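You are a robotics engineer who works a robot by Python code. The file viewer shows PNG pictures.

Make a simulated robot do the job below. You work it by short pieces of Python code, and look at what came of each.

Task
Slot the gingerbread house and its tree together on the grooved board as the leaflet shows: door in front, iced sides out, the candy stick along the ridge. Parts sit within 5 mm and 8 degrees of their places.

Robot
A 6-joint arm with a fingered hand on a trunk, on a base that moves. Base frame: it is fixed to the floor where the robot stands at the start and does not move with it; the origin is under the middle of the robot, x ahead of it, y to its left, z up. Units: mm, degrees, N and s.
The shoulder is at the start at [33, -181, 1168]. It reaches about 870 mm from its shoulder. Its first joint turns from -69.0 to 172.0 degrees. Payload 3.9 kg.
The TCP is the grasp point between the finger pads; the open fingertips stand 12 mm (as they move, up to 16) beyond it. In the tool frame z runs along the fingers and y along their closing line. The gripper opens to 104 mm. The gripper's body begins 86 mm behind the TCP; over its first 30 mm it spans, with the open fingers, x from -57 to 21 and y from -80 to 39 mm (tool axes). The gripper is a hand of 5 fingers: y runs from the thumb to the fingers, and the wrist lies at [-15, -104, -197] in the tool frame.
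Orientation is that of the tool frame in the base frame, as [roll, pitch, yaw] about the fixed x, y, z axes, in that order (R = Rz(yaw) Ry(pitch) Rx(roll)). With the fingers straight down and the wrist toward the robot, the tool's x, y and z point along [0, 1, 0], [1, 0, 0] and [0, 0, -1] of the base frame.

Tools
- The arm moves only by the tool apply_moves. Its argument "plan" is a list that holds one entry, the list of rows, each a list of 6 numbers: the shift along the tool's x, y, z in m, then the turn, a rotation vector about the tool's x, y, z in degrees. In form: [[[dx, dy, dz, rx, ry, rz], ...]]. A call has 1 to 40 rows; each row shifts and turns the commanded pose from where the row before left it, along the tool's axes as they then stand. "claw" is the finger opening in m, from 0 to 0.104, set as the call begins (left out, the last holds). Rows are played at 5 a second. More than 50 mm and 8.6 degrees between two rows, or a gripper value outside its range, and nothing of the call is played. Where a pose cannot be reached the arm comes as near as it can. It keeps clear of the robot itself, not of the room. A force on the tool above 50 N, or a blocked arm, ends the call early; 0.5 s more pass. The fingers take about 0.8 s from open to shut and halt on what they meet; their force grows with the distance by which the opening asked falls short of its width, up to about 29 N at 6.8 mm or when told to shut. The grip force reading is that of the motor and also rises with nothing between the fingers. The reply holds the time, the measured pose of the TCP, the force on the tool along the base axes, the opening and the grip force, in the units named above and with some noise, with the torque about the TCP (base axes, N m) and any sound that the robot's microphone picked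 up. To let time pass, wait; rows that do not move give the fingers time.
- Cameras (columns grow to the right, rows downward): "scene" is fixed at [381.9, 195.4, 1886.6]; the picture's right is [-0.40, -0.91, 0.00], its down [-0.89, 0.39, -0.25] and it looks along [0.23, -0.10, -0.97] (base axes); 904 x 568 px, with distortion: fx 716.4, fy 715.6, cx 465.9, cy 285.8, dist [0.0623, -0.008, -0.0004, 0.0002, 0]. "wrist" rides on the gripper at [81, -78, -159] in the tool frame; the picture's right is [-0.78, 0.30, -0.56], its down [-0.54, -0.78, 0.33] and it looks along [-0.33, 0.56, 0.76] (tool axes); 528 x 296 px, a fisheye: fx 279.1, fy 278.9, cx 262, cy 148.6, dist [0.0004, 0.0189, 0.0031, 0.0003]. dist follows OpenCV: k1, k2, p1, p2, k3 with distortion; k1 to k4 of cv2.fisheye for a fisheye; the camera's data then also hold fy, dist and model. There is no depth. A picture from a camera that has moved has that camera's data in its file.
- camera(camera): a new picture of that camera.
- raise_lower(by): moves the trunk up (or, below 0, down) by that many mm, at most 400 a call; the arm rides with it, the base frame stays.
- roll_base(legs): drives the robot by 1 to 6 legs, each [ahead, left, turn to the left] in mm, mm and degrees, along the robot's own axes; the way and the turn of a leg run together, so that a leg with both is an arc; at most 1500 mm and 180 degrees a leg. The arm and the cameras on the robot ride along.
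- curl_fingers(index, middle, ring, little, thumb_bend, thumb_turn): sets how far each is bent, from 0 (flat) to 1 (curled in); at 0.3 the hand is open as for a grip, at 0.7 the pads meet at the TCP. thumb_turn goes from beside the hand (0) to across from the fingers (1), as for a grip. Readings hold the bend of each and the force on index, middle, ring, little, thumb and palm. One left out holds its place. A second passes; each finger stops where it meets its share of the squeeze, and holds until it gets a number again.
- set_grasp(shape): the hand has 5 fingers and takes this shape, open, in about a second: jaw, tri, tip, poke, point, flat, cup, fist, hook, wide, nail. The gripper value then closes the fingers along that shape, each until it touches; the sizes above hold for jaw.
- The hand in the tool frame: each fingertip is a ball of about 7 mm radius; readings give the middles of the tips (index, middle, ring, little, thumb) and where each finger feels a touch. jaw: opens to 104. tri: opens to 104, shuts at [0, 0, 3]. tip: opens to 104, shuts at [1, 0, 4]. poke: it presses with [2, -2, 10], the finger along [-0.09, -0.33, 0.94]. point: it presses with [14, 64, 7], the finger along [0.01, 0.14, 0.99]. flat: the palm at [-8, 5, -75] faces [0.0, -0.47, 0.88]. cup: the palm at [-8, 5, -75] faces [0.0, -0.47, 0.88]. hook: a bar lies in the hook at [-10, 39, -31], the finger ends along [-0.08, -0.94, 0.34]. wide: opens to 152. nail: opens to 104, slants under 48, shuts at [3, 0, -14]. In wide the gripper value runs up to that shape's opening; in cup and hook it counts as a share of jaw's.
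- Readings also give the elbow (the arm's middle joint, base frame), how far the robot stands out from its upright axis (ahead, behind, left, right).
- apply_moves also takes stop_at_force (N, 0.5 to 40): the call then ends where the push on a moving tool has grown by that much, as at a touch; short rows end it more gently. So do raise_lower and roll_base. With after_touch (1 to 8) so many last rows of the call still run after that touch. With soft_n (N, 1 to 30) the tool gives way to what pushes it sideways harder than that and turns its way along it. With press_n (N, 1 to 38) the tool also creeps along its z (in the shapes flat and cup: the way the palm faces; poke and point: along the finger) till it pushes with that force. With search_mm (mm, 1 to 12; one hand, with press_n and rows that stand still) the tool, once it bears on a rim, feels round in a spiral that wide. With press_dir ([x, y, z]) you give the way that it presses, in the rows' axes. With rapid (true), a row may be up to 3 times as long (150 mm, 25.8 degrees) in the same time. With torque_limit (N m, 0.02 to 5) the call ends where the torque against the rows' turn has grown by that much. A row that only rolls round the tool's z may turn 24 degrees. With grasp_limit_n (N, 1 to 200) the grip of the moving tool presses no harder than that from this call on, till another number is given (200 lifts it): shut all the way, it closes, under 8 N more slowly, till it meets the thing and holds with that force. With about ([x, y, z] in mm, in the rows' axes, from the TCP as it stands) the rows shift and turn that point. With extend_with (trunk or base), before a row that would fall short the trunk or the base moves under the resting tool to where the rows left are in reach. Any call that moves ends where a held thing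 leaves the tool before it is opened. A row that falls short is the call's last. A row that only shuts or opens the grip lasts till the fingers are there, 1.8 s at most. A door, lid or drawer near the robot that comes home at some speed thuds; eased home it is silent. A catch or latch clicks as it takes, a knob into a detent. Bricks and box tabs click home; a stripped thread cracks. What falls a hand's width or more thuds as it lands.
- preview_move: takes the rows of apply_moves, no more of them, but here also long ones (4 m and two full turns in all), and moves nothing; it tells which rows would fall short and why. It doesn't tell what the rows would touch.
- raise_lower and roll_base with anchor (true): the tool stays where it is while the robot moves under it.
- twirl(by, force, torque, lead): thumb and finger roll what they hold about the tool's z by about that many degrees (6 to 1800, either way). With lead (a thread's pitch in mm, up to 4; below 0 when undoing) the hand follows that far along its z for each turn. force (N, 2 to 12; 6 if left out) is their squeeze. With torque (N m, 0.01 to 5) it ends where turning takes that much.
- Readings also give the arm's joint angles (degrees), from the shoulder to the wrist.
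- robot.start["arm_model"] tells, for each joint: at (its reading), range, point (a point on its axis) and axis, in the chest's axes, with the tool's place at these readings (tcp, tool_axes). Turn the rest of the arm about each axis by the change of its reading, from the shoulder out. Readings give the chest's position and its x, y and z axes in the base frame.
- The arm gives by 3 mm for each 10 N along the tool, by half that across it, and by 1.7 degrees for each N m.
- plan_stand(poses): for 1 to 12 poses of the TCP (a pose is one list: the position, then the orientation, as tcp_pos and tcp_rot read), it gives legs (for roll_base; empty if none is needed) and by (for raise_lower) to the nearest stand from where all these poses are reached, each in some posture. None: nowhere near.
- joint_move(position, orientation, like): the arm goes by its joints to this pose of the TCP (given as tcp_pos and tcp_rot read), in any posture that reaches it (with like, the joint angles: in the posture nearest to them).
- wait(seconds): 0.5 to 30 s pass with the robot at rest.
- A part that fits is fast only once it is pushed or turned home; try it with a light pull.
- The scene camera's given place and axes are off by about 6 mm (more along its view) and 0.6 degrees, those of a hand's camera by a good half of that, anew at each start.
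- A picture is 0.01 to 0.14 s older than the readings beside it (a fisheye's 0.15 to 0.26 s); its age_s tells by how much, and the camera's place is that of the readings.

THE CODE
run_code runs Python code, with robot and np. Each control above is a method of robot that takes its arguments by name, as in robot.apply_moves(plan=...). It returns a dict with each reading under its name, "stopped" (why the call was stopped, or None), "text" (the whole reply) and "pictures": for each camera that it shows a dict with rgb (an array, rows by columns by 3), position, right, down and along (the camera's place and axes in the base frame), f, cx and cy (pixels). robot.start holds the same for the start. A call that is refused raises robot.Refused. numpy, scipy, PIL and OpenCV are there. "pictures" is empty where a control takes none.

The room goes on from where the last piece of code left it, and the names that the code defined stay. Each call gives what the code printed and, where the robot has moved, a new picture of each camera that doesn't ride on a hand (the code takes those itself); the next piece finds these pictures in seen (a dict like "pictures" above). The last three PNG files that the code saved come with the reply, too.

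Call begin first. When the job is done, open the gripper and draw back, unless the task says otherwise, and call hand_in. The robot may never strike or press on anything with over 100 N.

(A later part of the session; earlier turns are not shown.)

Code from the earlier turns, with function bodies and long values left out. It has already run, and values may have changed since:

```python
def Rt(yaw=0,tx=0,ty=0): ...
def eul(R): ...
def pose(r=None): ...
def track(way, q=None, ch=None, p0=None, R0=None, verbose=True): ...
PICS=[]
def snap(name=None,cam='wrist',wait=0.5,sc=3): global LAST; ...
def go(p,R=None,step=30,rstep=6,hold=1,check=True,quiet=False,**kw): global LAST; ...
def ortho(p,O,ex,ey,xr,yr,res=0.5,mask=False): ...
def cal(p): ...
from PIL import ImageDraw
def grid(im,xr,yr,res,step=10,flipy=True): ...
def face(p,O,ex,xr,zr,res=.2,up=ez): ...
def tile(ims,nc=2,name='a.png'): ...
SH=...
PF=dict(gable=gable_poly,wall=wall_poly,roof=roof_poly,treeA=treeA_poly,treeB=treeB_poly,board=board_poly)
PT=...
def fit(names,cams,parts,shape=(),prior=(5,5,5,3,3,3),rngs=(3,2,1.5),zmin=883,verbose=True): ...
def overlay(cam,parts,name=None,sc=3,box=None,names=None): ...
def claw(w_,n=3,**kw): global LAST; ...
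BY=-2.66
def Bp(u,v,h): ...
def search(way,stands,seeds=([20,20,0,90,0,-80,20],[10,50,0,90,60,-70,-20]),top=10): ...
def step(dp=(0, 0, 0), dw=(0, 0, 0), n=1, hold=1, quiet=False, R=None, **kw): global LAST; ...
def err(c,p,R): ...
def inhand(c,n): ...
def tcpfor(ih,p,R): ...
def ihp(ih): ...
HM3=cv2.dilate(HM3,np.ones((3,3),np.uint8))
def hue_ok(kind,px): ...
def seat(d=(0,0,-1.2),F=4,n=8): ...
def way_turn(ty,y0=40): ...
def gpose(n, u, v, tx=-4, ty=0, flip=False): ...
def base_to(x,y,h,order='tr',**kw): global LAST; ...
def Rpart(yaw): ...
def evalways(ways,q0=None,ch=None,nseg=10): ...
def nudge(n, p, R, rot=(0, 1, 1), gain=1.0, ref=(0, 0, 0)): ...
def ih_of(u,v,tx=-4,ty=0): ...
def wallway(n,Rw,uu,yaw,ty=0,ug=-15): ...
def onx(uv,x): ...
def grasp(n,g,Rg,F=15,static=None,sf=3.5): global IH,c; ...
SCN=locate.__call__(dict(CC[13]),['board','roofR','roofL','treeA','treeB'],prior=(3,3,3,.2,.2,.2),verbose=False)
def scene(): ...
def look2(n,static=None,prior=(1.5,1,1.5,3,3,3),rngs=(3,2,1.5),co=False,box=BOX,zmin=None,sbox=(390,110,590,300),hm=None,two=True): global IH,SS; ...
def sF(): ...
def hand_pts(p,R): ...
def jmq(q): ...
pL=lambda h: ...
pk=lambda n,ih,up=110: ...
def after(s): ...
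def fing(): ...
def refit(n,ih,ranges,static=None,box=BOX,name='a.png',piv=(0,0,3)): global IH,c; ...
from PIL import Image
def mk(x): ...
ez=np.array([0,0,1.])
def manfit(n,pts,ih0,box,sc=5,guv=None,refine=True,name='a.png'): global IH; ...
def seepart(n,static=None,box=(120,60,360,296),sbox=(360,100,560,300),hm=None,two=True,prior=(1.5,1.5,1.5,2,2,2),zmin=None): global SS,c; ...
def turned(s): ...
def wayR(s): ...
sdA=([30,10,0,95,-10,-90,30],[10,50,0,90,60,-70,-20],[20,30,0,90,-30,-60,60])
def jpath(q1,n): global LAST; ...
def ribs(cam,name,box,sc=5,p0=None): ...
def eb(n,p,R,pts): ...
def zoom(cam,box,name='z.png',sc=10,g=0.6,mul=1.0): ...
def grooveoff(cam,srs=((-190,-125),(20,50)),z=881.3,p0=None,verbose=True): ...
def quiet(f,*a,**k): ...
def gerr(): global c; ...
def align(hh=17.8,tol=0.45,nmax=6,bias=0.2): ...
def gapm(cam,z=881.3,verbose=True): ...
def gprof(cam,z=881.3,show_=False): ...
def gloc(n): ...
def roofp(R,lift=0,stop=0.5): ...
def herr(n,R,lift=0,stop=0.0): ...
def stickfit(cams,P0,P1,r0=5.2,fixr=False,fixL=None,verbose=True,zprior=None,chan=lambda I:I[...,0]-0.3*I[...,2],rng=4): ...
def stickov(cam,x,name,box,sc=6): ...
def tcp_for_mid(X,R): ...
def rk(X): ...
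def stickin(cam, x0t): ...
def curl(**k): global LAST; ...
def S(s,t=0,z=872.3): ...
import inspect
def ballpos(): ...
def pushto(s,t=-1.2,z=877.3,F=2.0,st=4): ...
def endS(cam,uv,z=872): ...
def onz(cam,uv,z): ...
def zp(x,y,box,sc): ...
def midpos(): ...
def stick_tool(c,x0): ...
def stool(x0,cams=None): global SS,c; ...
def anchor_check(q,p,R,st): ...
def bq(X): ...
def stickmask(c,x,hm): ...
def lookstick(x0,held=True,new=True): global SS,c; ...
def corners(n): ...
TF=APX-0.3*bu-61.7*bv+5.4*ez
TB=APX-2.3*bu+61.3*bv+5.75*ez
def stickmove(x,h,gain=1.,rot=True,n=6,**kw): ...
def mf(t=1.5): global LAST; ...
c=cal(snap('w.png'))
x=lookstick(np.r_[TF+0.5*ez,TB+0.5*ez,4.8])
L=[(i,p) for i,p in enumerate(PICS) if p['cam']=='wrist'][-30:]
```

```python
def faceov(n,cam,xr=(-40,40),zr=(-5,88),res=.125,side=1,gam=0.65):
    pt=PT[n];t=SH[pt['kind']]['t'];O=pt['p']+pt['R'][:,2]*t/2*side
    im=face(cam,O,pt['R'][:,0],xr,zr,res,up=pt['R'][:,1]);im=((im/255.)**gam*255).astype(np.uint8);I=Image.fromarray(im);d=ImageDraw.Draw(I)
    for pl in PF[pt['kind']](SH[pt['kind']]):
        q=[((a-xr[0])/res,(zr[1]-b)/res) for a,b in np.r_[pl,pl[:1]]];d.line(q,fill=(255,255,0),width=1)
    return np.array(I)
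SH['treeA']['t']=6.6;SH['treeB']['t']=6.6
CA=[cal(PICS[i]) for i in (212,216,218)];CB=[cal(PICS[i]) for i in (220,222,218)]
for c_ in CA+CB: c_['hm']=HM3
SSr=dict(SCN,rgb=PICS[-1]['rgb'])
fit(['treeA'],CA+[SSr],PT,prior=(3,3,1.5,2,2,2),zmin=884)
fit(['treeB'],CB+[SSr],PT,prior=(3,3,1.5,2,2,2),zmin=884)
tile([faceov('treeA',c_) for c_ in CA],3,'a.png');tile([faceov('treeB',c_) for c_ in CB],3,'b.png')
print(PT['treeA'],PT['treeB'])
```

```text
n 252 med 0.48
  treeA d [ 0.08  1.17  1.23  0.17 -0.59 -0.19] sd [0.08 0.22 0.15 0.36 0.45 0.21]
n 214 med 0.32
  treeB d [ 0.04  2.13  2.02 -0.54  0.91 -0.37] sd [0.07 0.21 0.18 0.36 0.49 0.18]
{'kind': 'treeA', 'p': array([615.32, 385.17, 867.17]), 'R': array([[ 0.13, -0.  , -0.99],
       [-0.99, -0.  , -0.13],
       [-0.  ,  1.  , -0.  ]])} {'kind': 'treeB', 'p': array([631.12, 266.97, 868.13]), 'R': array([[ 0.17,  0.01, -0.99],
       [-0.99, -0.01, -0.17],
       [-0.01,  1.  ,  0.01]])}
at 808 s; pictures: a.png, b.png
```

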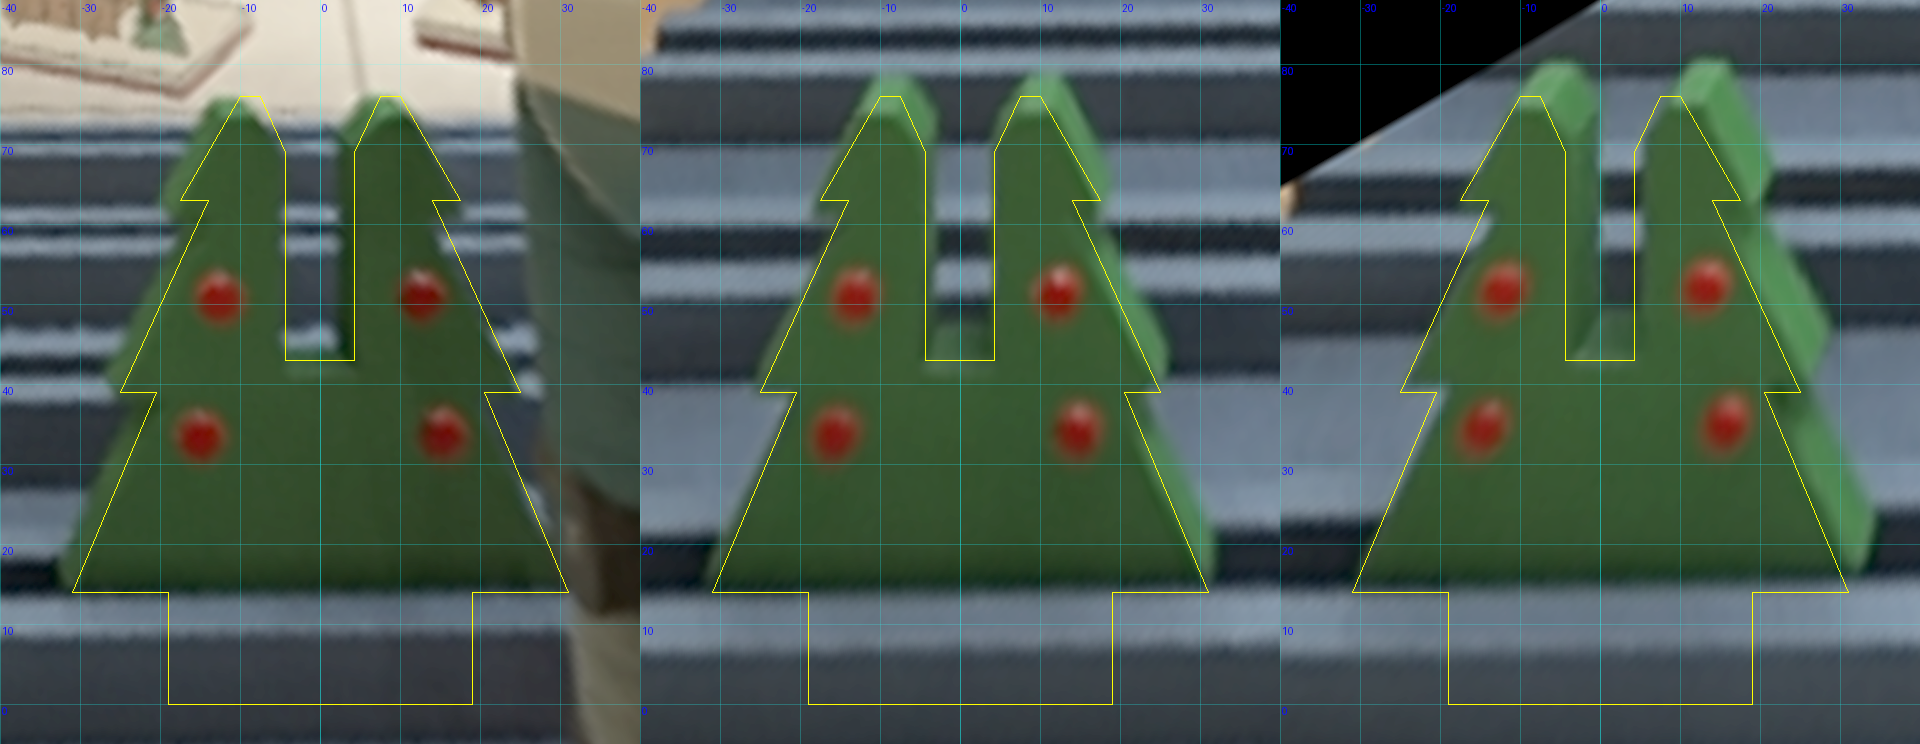

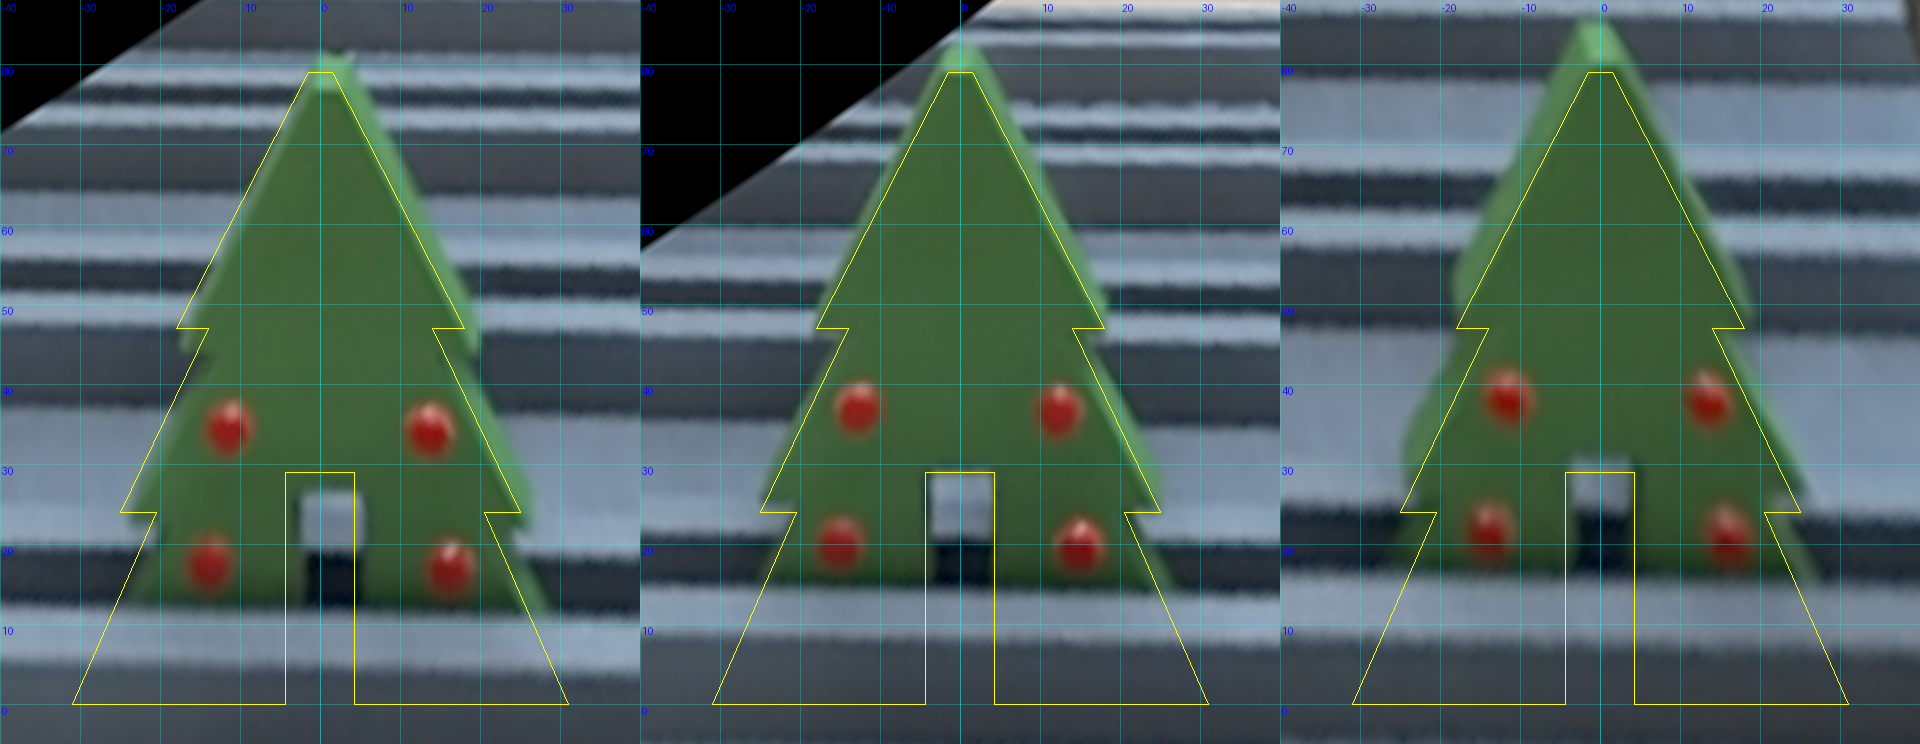

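```python
def mir(h): h=np.array(h,float);return [np.r_[h,(h*[-1,1])[::-1]]]
SH['treeA']=dict(t=6.6,fw=19.,fh=14.,w0=31.5,v1=39.,a1=20.7,b1=25.2,v2=61.7,a2=14.,b2=18.,H=74.7,p1=11.,p0=8.,vc=69.5,sw=4.3,sv=42.)
PF['treeA']=lambda s:mir([(s['fw'],0),(s['fw'],s['fh']),(s['w0'],s['fh']),(s['a1'],s['v1']),(s['b1'],s['v1']),(s['a2'],s['v2']),(s['b2'],s['v2']),(s['p1'],s['H']),(s['p0'],s['H']),(s['sw'],s['vc']),(s['sw'],s['sv'])])
SH['treeB']=dict(t=6.6,w0=31.5,v1=25.,a1=20.7,b1=25.2,v2=47.7,a2=14.,b2=18.,H=80.,p1=1.5,sw=4.3,sv=29.5,cw=7.5,vc=5.)
PF['treeB']=lambda s:mir([(s['sw'],s['sv']),(s['sw'],s['vc']),(s['cw'],0),(s['w0'],0),(s['a1'],s['v1']),(s['b1'],s['v1']),(s['a2'],s['v2']),(s['b2'],s['v2']),(s['p1'],s['H'])])
PT['treeA']=dict(PT['treeA'],p=np.r_[PT['treeA']['p'][:2],866.6],R=Rpart(7.8))
PT['treeB']=dict(PT['treeB'],p=np.r_[632.3,266.8,866.6],R=Rpart(8.2))
gA,RgA=gpose('treeA',0,60,tx=-4);print(gA,eul(RgA))
pTA=Bp(SH['board']['tu'],SH['board']['tv'],-14);RTA=Rpart(BY)
IHA=ih_of(0,60);pP,RP=tcpfor(IHA,pTA,RTA);print(pP,eul(RP))
wayA=[(gA+90*ez,RgA),(gA,RgA),(gA+60*ez,RgA)]
stands=[(x_,y_,h,1323) for x_ in (-60,-20,20,60,100) for y_ in (0,50,100,150) for h in (20,30,42,50,60,70)]
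r1=search(wayA,stands,seeds=sdA,top=8);print()
wayP=[(pP+60*ez,RP),(pP,RP),(pP+90*ez,RP)]
stands2=[(x_,y_,h,1323) for x_ in (-60,-20,20,60,100) for y_ in (-200,-150,-100,-50,0,50,100) for h in (0,10,20,30,42,50,60)]
r2=search(wayP,stands2,seeds=sdA,top=8)
both=sorted([(min(r1[s],r2[s]),s) for s in r1 if s in r2],reverse=True)[:8];print(both)
```

```text
[614.66 385.08 929.06] [176.    0.   97.8]
[659.   -63.4  931.72] [176.     0.    87.34]
(-60, 50, 70, 1323) 29.9 [ 35.  25.  74. -11. -85.  51.] [ 33.  24.  72. -11. -81.  52.]
(-60, 0, 70, 1323) 27.9 [ 44.  20.  60. -17. -80.  51.] [ 43.  19.  57. -18. -75.  53.]
(-60, 150, 60, 1323) 27.8 [ 30.  22.  86.  -9. -87.  44.] [ 28.  22.  83. -10. -83.  46.]
(-60, 100, 70, 1323) 26.2 [ 25.  33.  86.  -3. -89.  53.] [ 23.  31.  84.  -4. -85.  55.]
(-60, 150, 70, 1323) 25.2 [ 14.  43.  97.   7. -90.  61.] [ 12.  41.  94.   5. -86.  61.]
(-20, 0, 70, 1323) 25.1 [ 40.  17.  70. -19. -85.  52.] [ 38.  16.  67. -20. -81.  54.]
(-20, 50, 70, 1323) 24.8 [ 31.  22.  83. -13. -90.  52.] [ 29.  21.  80. -14. -86.  53.]
(-60, 100, 60, 1323) 24.4 [ 37.  16.  75. -15. -83.  43.] [ 35.  16.  72. -16. -79.  45.]

(-60, 100, 30, 1323) 36.9 [ 24.  32.  85.  12. -74.  29.] [ 26.  34.  87.  13. -78.  29.]
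(-20, 100, 30, 1323) 33.7 [ 16.  35.  96.  13. -77.  35.] [ 18.  37.  99.  15. -81.  35.]
(-60, 0, 42, 1323) 32.9 [ 16.  39.  92.  10. -78.  45.] [ 17.  40.  95.  12. -82.  44.]
(-60, -50, 50, 1323) 32.5 [  8.  47.  96.  13. -79.  57.] [  9.  50.  99.  16. -83.  57.]
(-60, 50, 30, 1323) 32.4 [ 28.  24.  83.   4. -76.  28.] [ 30.  25.  85.   5. -80.  28.]
(20, 100, 30, 1323) 31.8 [  7.  38. 106.  14. -79.  41.] [  9.  41. 109.  17. -83.  42.]
(-60, 50, 42, 1323) 31.4 [  6.  50.  95.  20. -72.  51.] [  7.  54.  98.  23. -76.  52.]
(-60, -50, 42, 1323) 30.5 [ 23.  29.  88.   1. -80.  41.] [ 25.  30.  90.   3. -84.  40.]
[(np.float64(4.286455620745635), (-60, 100, 42, 1323)), (np.float64(-1.9896519934058716), (-20, 50, 42, 1323)), (np.float64(-7.587052032501202), (20, 0, 42, 1323)), (np.float64(-10.572124526936783), (-20, 100, 30, 1323)), (np.float64(-11.816051720568797), (60, 0, 42, 1323)), (np.float64(-14.915662343043746), (20, 100, 30, 1323)), (np.float64(-16.223891922619533), (20, 50, 30, 1323)), (np.float64(-16.463044798687644), (100, 0, 42, 1323))]
at 808 s; pictures: none, as the robot has not moved
```

```python
go(np.array([600,140,1050.]),Rt(12,-5),step=25)
base_to(-60,100,64,order='tr')
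track([(gA+80*ez,RgA),(gA,RgA)])
go(gA+80*ez+np.array([-20,0,0]),RgA,step=30)
claw(26,n=3,grasp_limit_n=10)
c=cal(snap('w.png'));SS=scene();c['hm']=HM3
```

```text
{'clock': 810.8, 'stopped': None, 'tcp_pos': [601.9, 139.9, 1048.6], 'tcp_rot': [174.8, 0.1, 101.7], 'contact_force': [-0.3, 0.8, 0.5], 'gripper_width': 17.2, 'grip_force': 0.1, 'joint angles': [14.3, 19.6, 0.0, 121.2, -2.0, -98.8, 30.8]}
{'stopped': None, 'tcp_pos': [464.8, 355.8, 1048.5], 'tcp_rot': [174.8, 0.1, 123.9], 'robot x, y, heading': [-56.2, 102.5, 64.0], 'chest position': [-67.2, 72.6, 1323.7], 'joint angles': [14.3, 19.7, 0.0, 121.3, -1.8, -98.8, 30.8], 'contact_force': [0.5, 0.1, 0.0]}
[ 614.66  385.08 1009.06] margin 19 err 0.0 [ 32.  22.  79. -11. -85.  47.]
[614.66 385.08 929.06] margin 34 err 0.0 [ 28.  20.  70. -14. -73.  52.]
{'clock': 814.9, 'stopped': None, 'tcp_pos': [594.8, 385.8, 1009.4], 'tcp_rot': [175.9, 0.0, 97.8], 'contact_force': [0.2, 0.4, -1.7], 'gripper_width': 17.2, 'grip_force': 0.0, 'joint angles': [30.1, 20.3, 0.0, 84.4, -13.2, -88.0, 47.5]}
w 25.7 F 0.0 [0.1, 0.1, 0.1, 0.0, 0.0, 0.0] [[9.4, 19.6, 3.1], [-9.4, 20.0, 2.8], [-25.7, -7.3, -55.8], [-35.9, -8.3, -62.2], [-0.3, -21.1, 2.5]] [0.4, 0.1, 0.2] None
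at 816 s; pictures: scene, w.png
```

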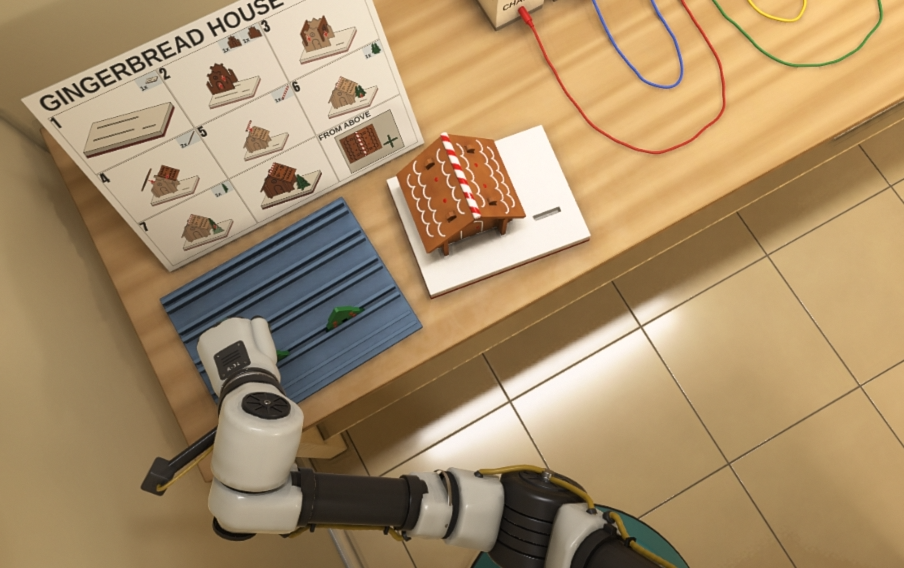

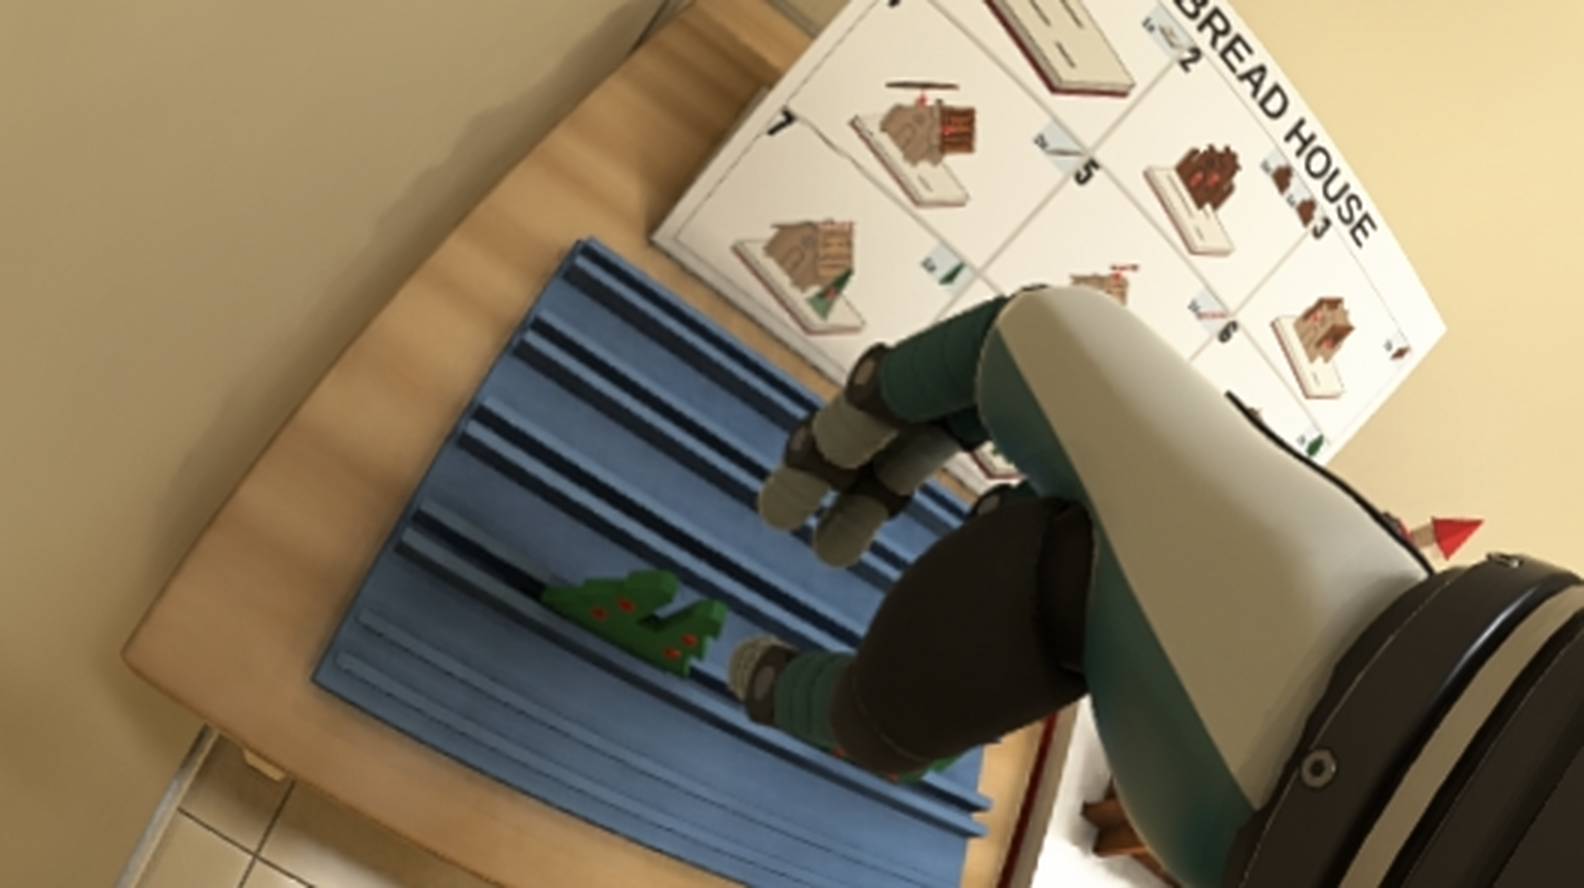

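```python
go(gA+32*ez,RgA,step=12,stop_at_force=3)
c=cal(snap('w.png'));c['hm']=HM3
fit(['treeA'],[c],PT,prior=(3,1,3,1,2,1),zmin=884)
overlay(c,PT,'a.png',8,(150,130,330,260))
gA,RgA=gpose('treeA',0,60,tx=-4);print(gA,eul(RgA),err(c,gA,RgA))
```

```text
{'clock': 819.5, 'stopped': None, 'tcp_pos': [614.5, 384.0, 961.0], 'tcp_rot': [176.0, 0.2, 97.6], 'contact_force': [0.8, -0.2, -0.4], 'gripper_width': 25.7, 'grip_force': 0.1, 'joint angles': [29.1, 20.9, 0.0, 76.0, -12.8, -78.9, 49.9]}
n 50 med 0.23
  treeA d [ 0.16 -0.19  1.32 -0.4   0.31  0.01] sd [0.59 0.96 0.65 0.68 0.87 0.6 ]
[613.46 384.75 928.87] [176.4    0.01  98.11] (array([ -0.57,   0.55, -33.56]), array([0.1 , 0.47, 0.45]))
at 820 s; pictures: scene, w.png, a.png
```

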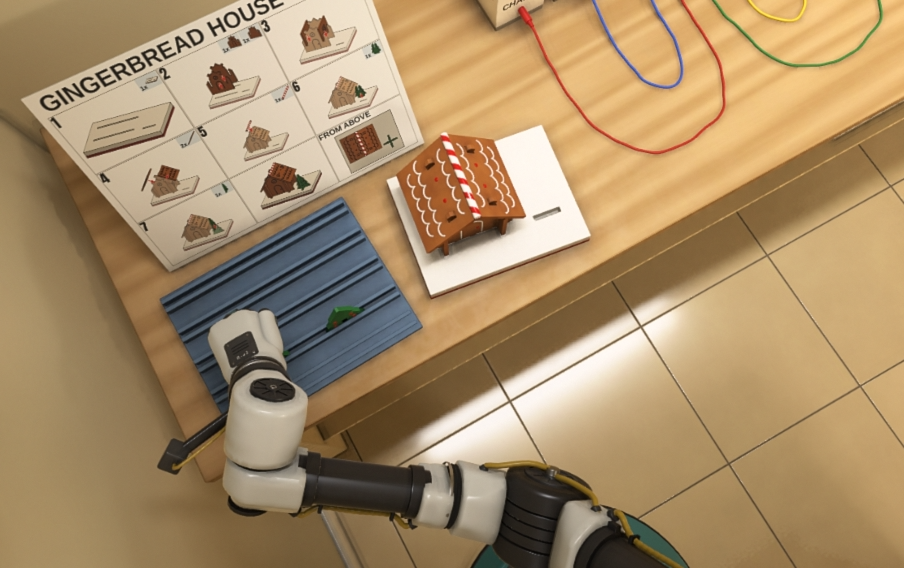

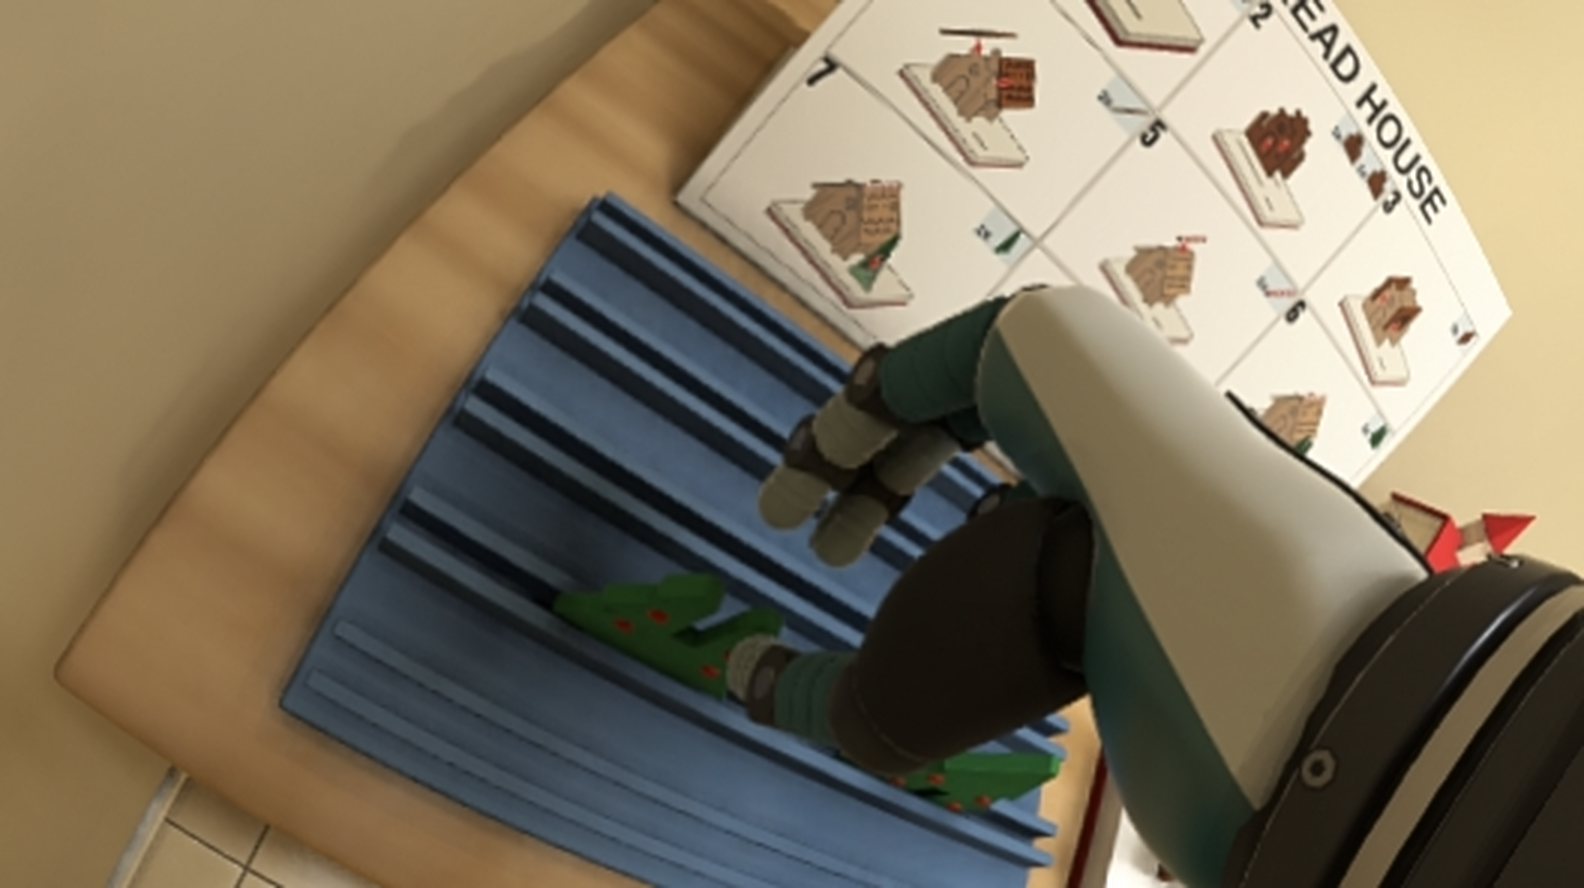

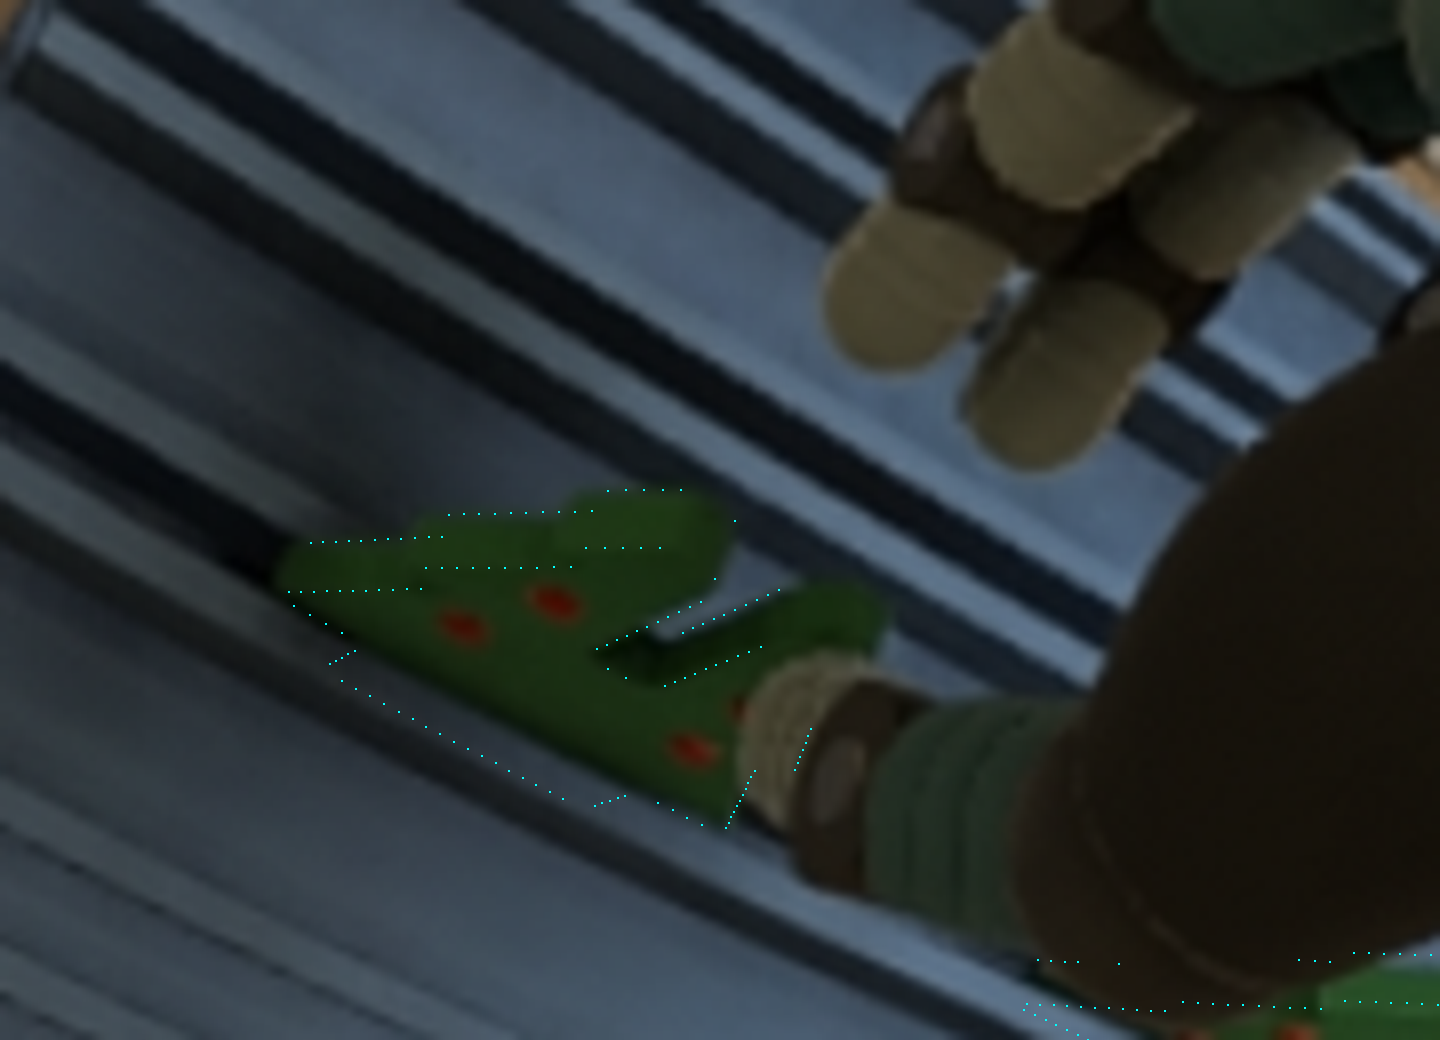

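```python
dp,dw=err(c,gA,RgA);r=step(dp,dw,n=7,stop_at_force=3,hold=2);fing()
c=cal(snap());c['hm']=HM3
fit(['treeA'],[c],PT,prior=(2,1,2,1,1.5,1),zmin=884)
gA,RgA=gpose('treeA',0,60,tx=-4);dp,dw=err(c,gA,RgA);print(dp,dw)
overlay(c,PT,'a.png',8,(150,130,330,260))
```

```text
{'stopped': None, 'tcp_pos': [612.3, 385.2, 928.5], 'tcp_rot': [176.7, -0.1, 98.1], 'contact_force': [0.0, 0.2, 0.8], 'mean force': [-0.08, 0.12, -0.1], 'gripper_width': 25.7, 'grip_force': 0.0}
[[9.4, 19.6, 3.1], [-9.4, 20.0, 2.8], [-25.7, -7.3, -55.8], [-35.9, -8.3, -62.2], [-0.3, -21.1, 2.5]] [0.0, 0.1, 0.1, 0.1, 0.0, 0.0] None 0.0
n 26 med 0.21
  treeA d [ 0.17 -0.08  0.66 -0.06 -0.55 -0.06] sd [1.12 0.94 0.9  0.72 1.   0.86]
[ 0.46 -0.12 -0.45] [-0.05 -0.18 -0.58]
at 823 s; pictures: scene, a.png
```

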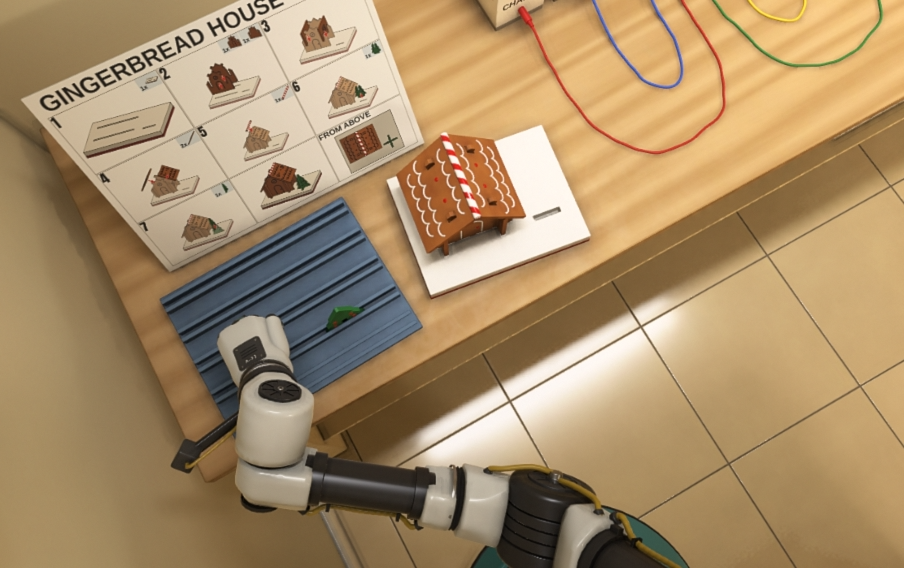

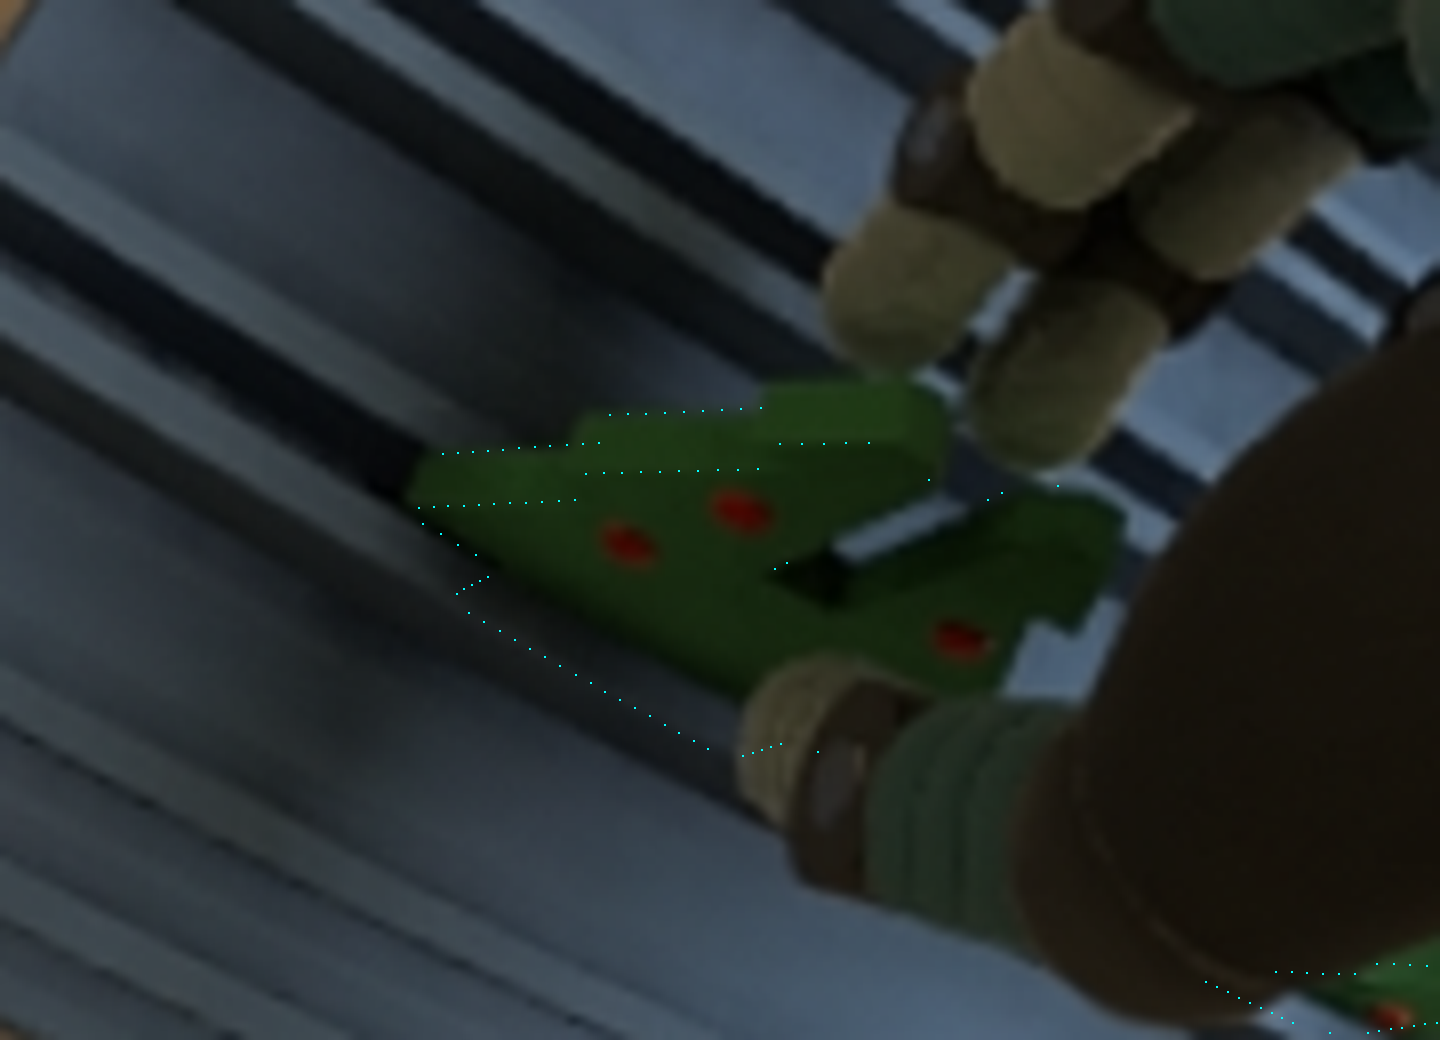

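```python
claw(12,n=3,grasp_limit_n=9);claw(0,n=6,grasp_limit_n=9);mf(1);fing()
c=cal(snap('w.png'));c['hm']=HM3
fit(['treeA'],[c],PT,prior=(2,1,2,2,2,1),zmin=884);IH=inhand(c,'treeA');ihp(IH);gloc('treeA')
overlay(c,PT,'a.png',8,(150,130,330,260))
```

```text
w 11.2 F 0.1 [0.0, 0.0, 0.0, 0.0, 0.1, 0.0] [[8.1, 13.5, 4.0], [-8.5, 13.6, 2.9], [-25.2, -6.4, -54.8], [-36.6, -8.1, -61.2], [0.0, -14.5, 3.4]] [0.0, -0.4, -0.3] None
w 0.0 F 9.4 [4.3, 2.8, 0.0, 0.0, 7.8, 0.0] [[9.0, 5.0, 4.3], [-8.6, 4.7, 2.8], [-25.5, -7.4, -62.8], [-35.8, -7.1, -67.9], [0.0, -5.2, 2.3]] [1.5, 0.2, 1.2] None
[612.4, 385.3, 928.2] F [1.46, 0.06, 0.01] [4.0, 3.3, 0.0, 0.0, 8.8, 0.0] [[8.9, 0.6, 4.2], [-9.1, 0.7, 2.5], None, None, [-2.5, -6.8, 5.7]]
[[9.0, 5.0, 4.3], [-8.6, 4.7, 2.8], [-25.2, -4.2, -66.7], [-36.6, -6.2, -69.8], [0.0, -5.2, 2.3]] [4.0, 3.3, 0.0, 0.0, 8.8, 0.0] [[8.9, 0.6, 4.2], [-9.1, 0.7, 2.5], None, None, [-2.5, -6.8, 5.7]] 9.1
n 18 med 0.41
  treeA d [ 0.84 -0.02  0.9   0.18  0.08 -0.01] sd [0.7  0.92 0.9  1.2  1.73 0.93]
inhand [-1.04 -4.16 62.37] rot [ 3.74 -0.02  0.52]
tips on part [[-10.1, 58.5, -5.3], [7.5, 60.0, -5.0], [-1.0, 59.9, 5.0]]
at 827 s; pictures: scene, w.png, a.png
```

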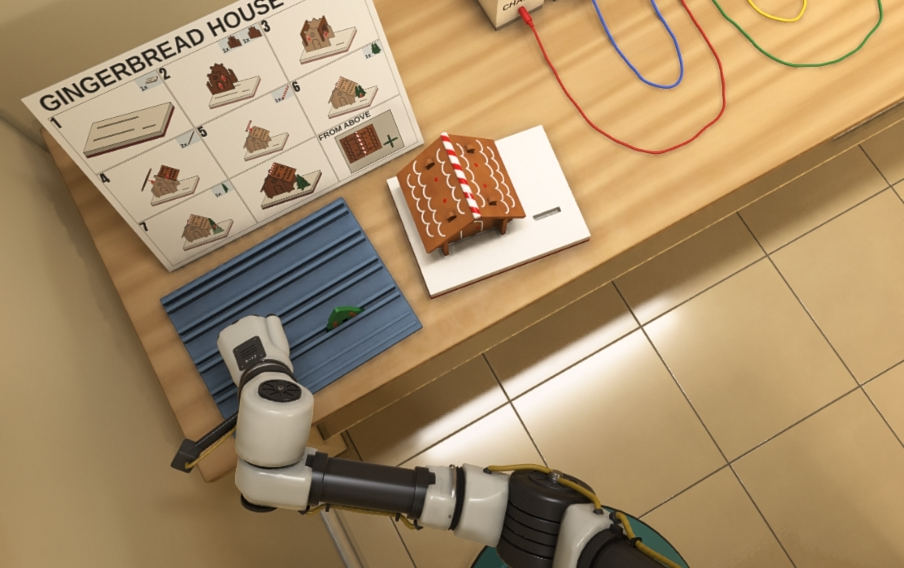

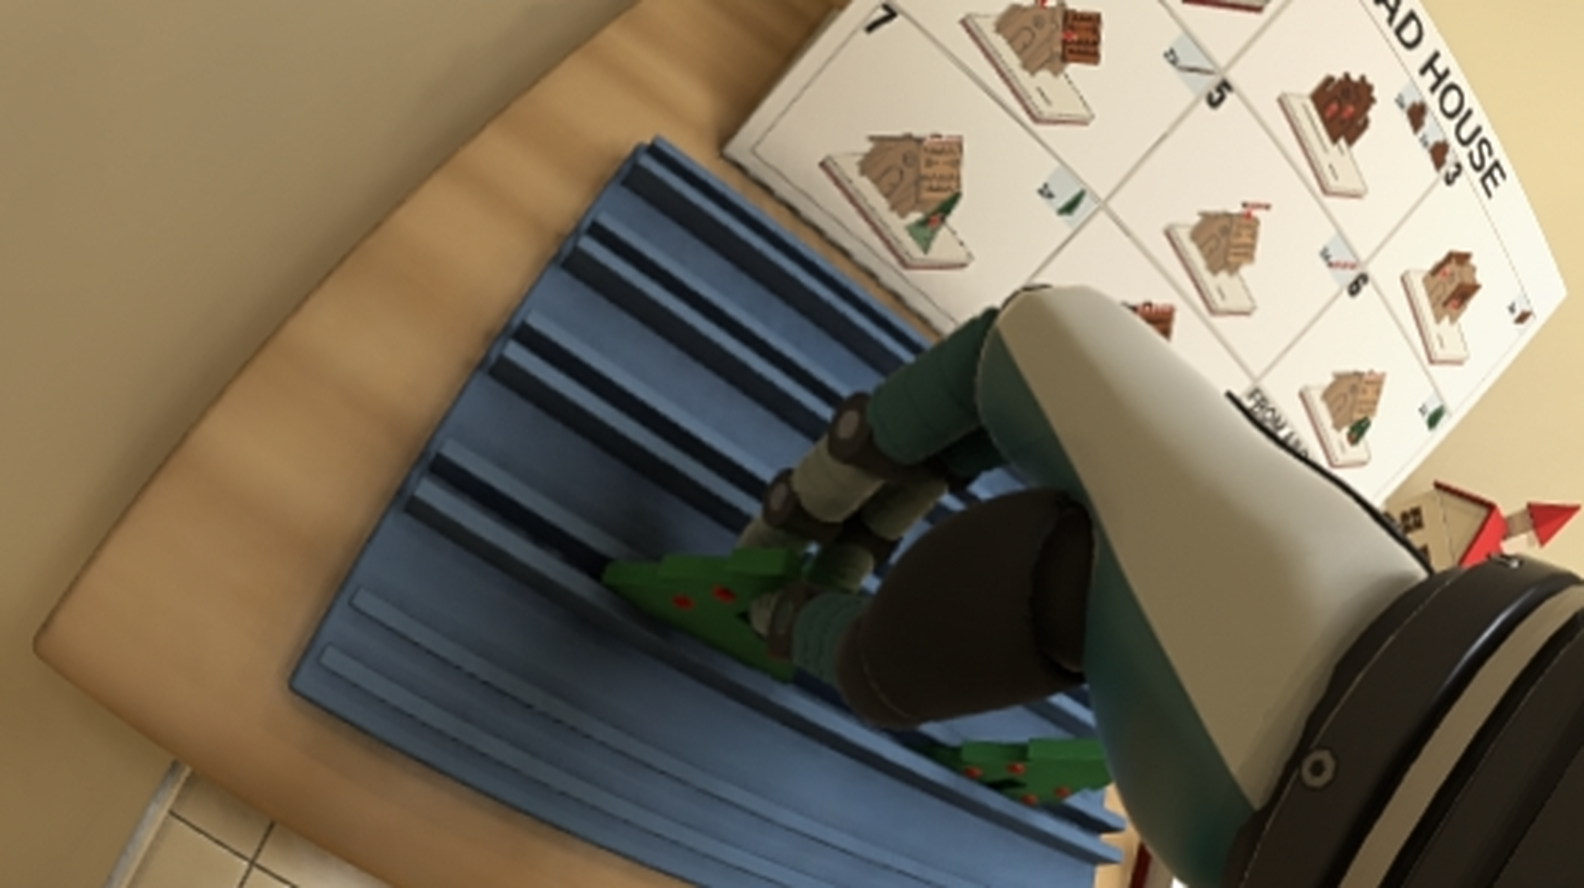

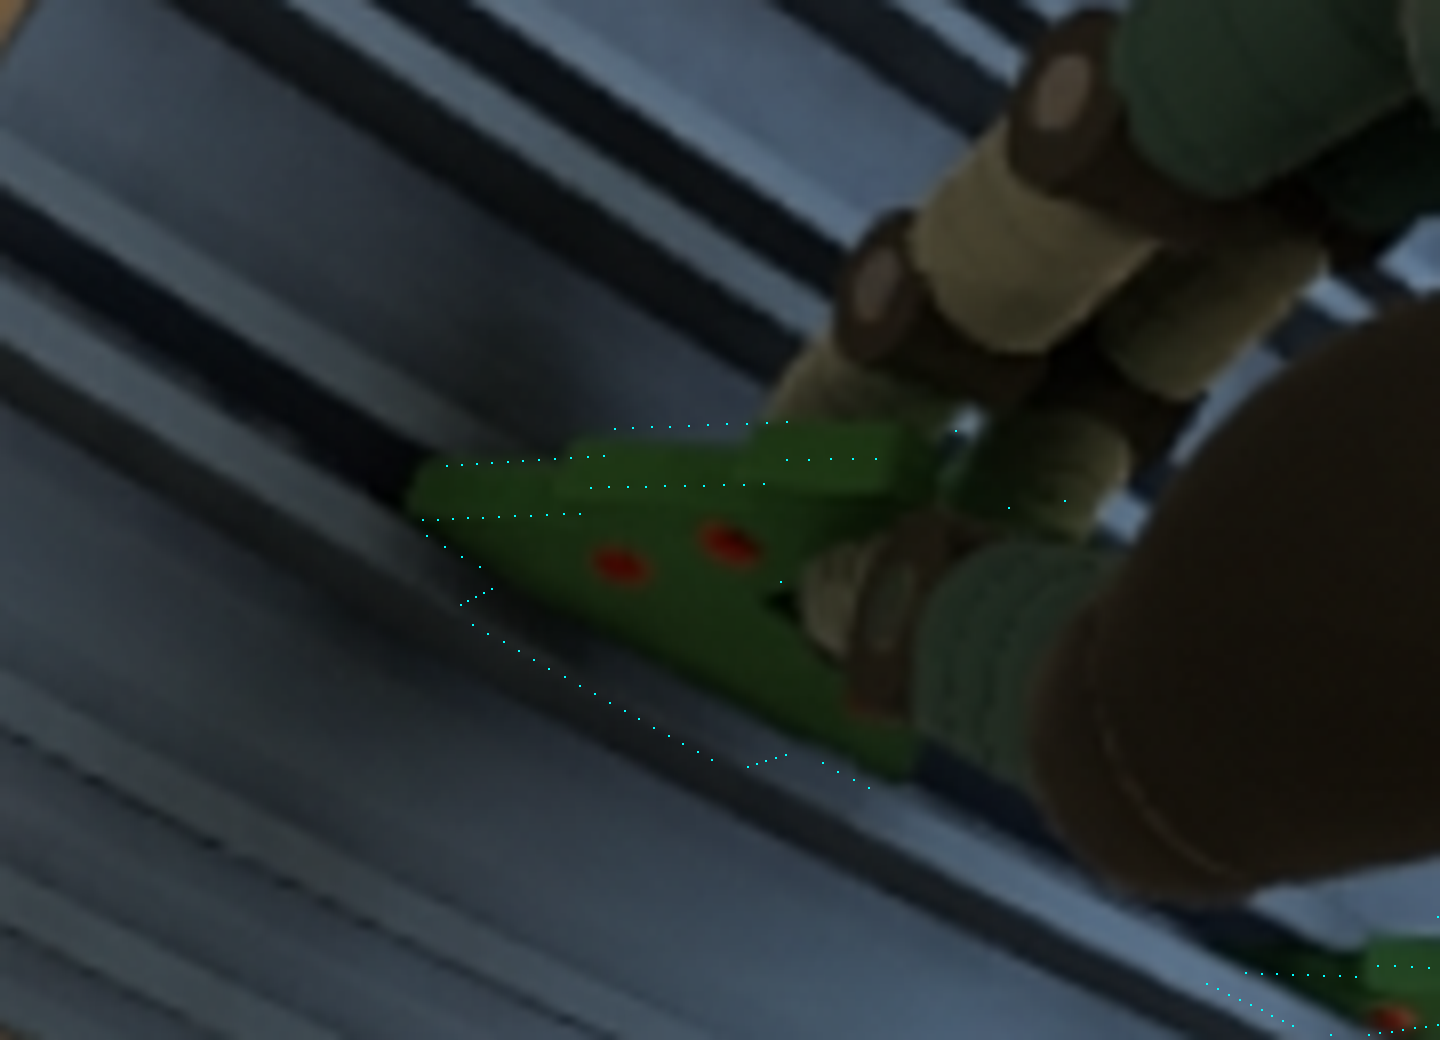

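```python
claw(0,n=3,grasp_limit_n=3);claw(12,n=5);claw(24,n=4);mf(0.5)
c=cal(snap());c['hm']=np.zeros_like(HM3)
PT['treeA']=dict(PT['treeA'],p=np.array([613.6,384.8,866.4]),R=Rpart(7.8))
fit(['treeA'],[c],PT,prior=(2,1,2,2,1.5,1),zmin=884)
overlay(c,PT,'a.png',8,(150,130,330,260))
gA,RgA=gpose('treeA',0,32,tx=-4);dp,dw=err(c,gA,RgA);print(dp,dw)
```

```text
w 0.0 F 3.4 [2.0, 0.9, 0.0, 0.0, 4.5, 0.0] [[9.0, 5.0, 4.3], [-8.8, 5.5, 3.3], [-25.2, -6.3, -63.3], [-35.5, -5.9, -67.8], [0.0, -5.2, 2.3]] [2.0, 0.5, 0.0] None
w 13.2 F 0.0 [0.0, 0.0, 0.0, 0.0, 4.9, 0.0] [[9.5, 12.9, 4.0], [-9.1, 12.3, 3.6], [-25.4, -6.5, -55.3], [-35.7, -7.7, -62.1], [0.0, -14.1, 3.0]] [2.3, 0.1, 1.3] None
w 24.7 F 0.2 [0.0, 0.0, 0.0, 0.0, 5.8, 0.1] [[9.3, 19.5, 3.7], [-9.5, 19.1, 4.7], [-25.4, -6.5, -55.3], [-35.7, -7.7, -62.1], [-0.2, -21.9, 3.5]] [0.4, 0.0, 1.8] None
[612.9, 383.4, 928.6] F [-0.4, -0.27, 1.31] [0.1, 0.1, 0.1, 0.1, 5.8, 0.0] [None, None, None, None, [-0.5, -19.5, 2.2]]
n 3 med 0.4
  treeA d [-1.39 -0.27  0.23  0.04 -0.03 -0.12] sd [0.95 0.96 1.54 2.   1.5  0.99]
[ -0.53   1.85 -28.53] [ 0.1  -0.6  -0.39]
at 832 s; pictures: scene, a.png
```

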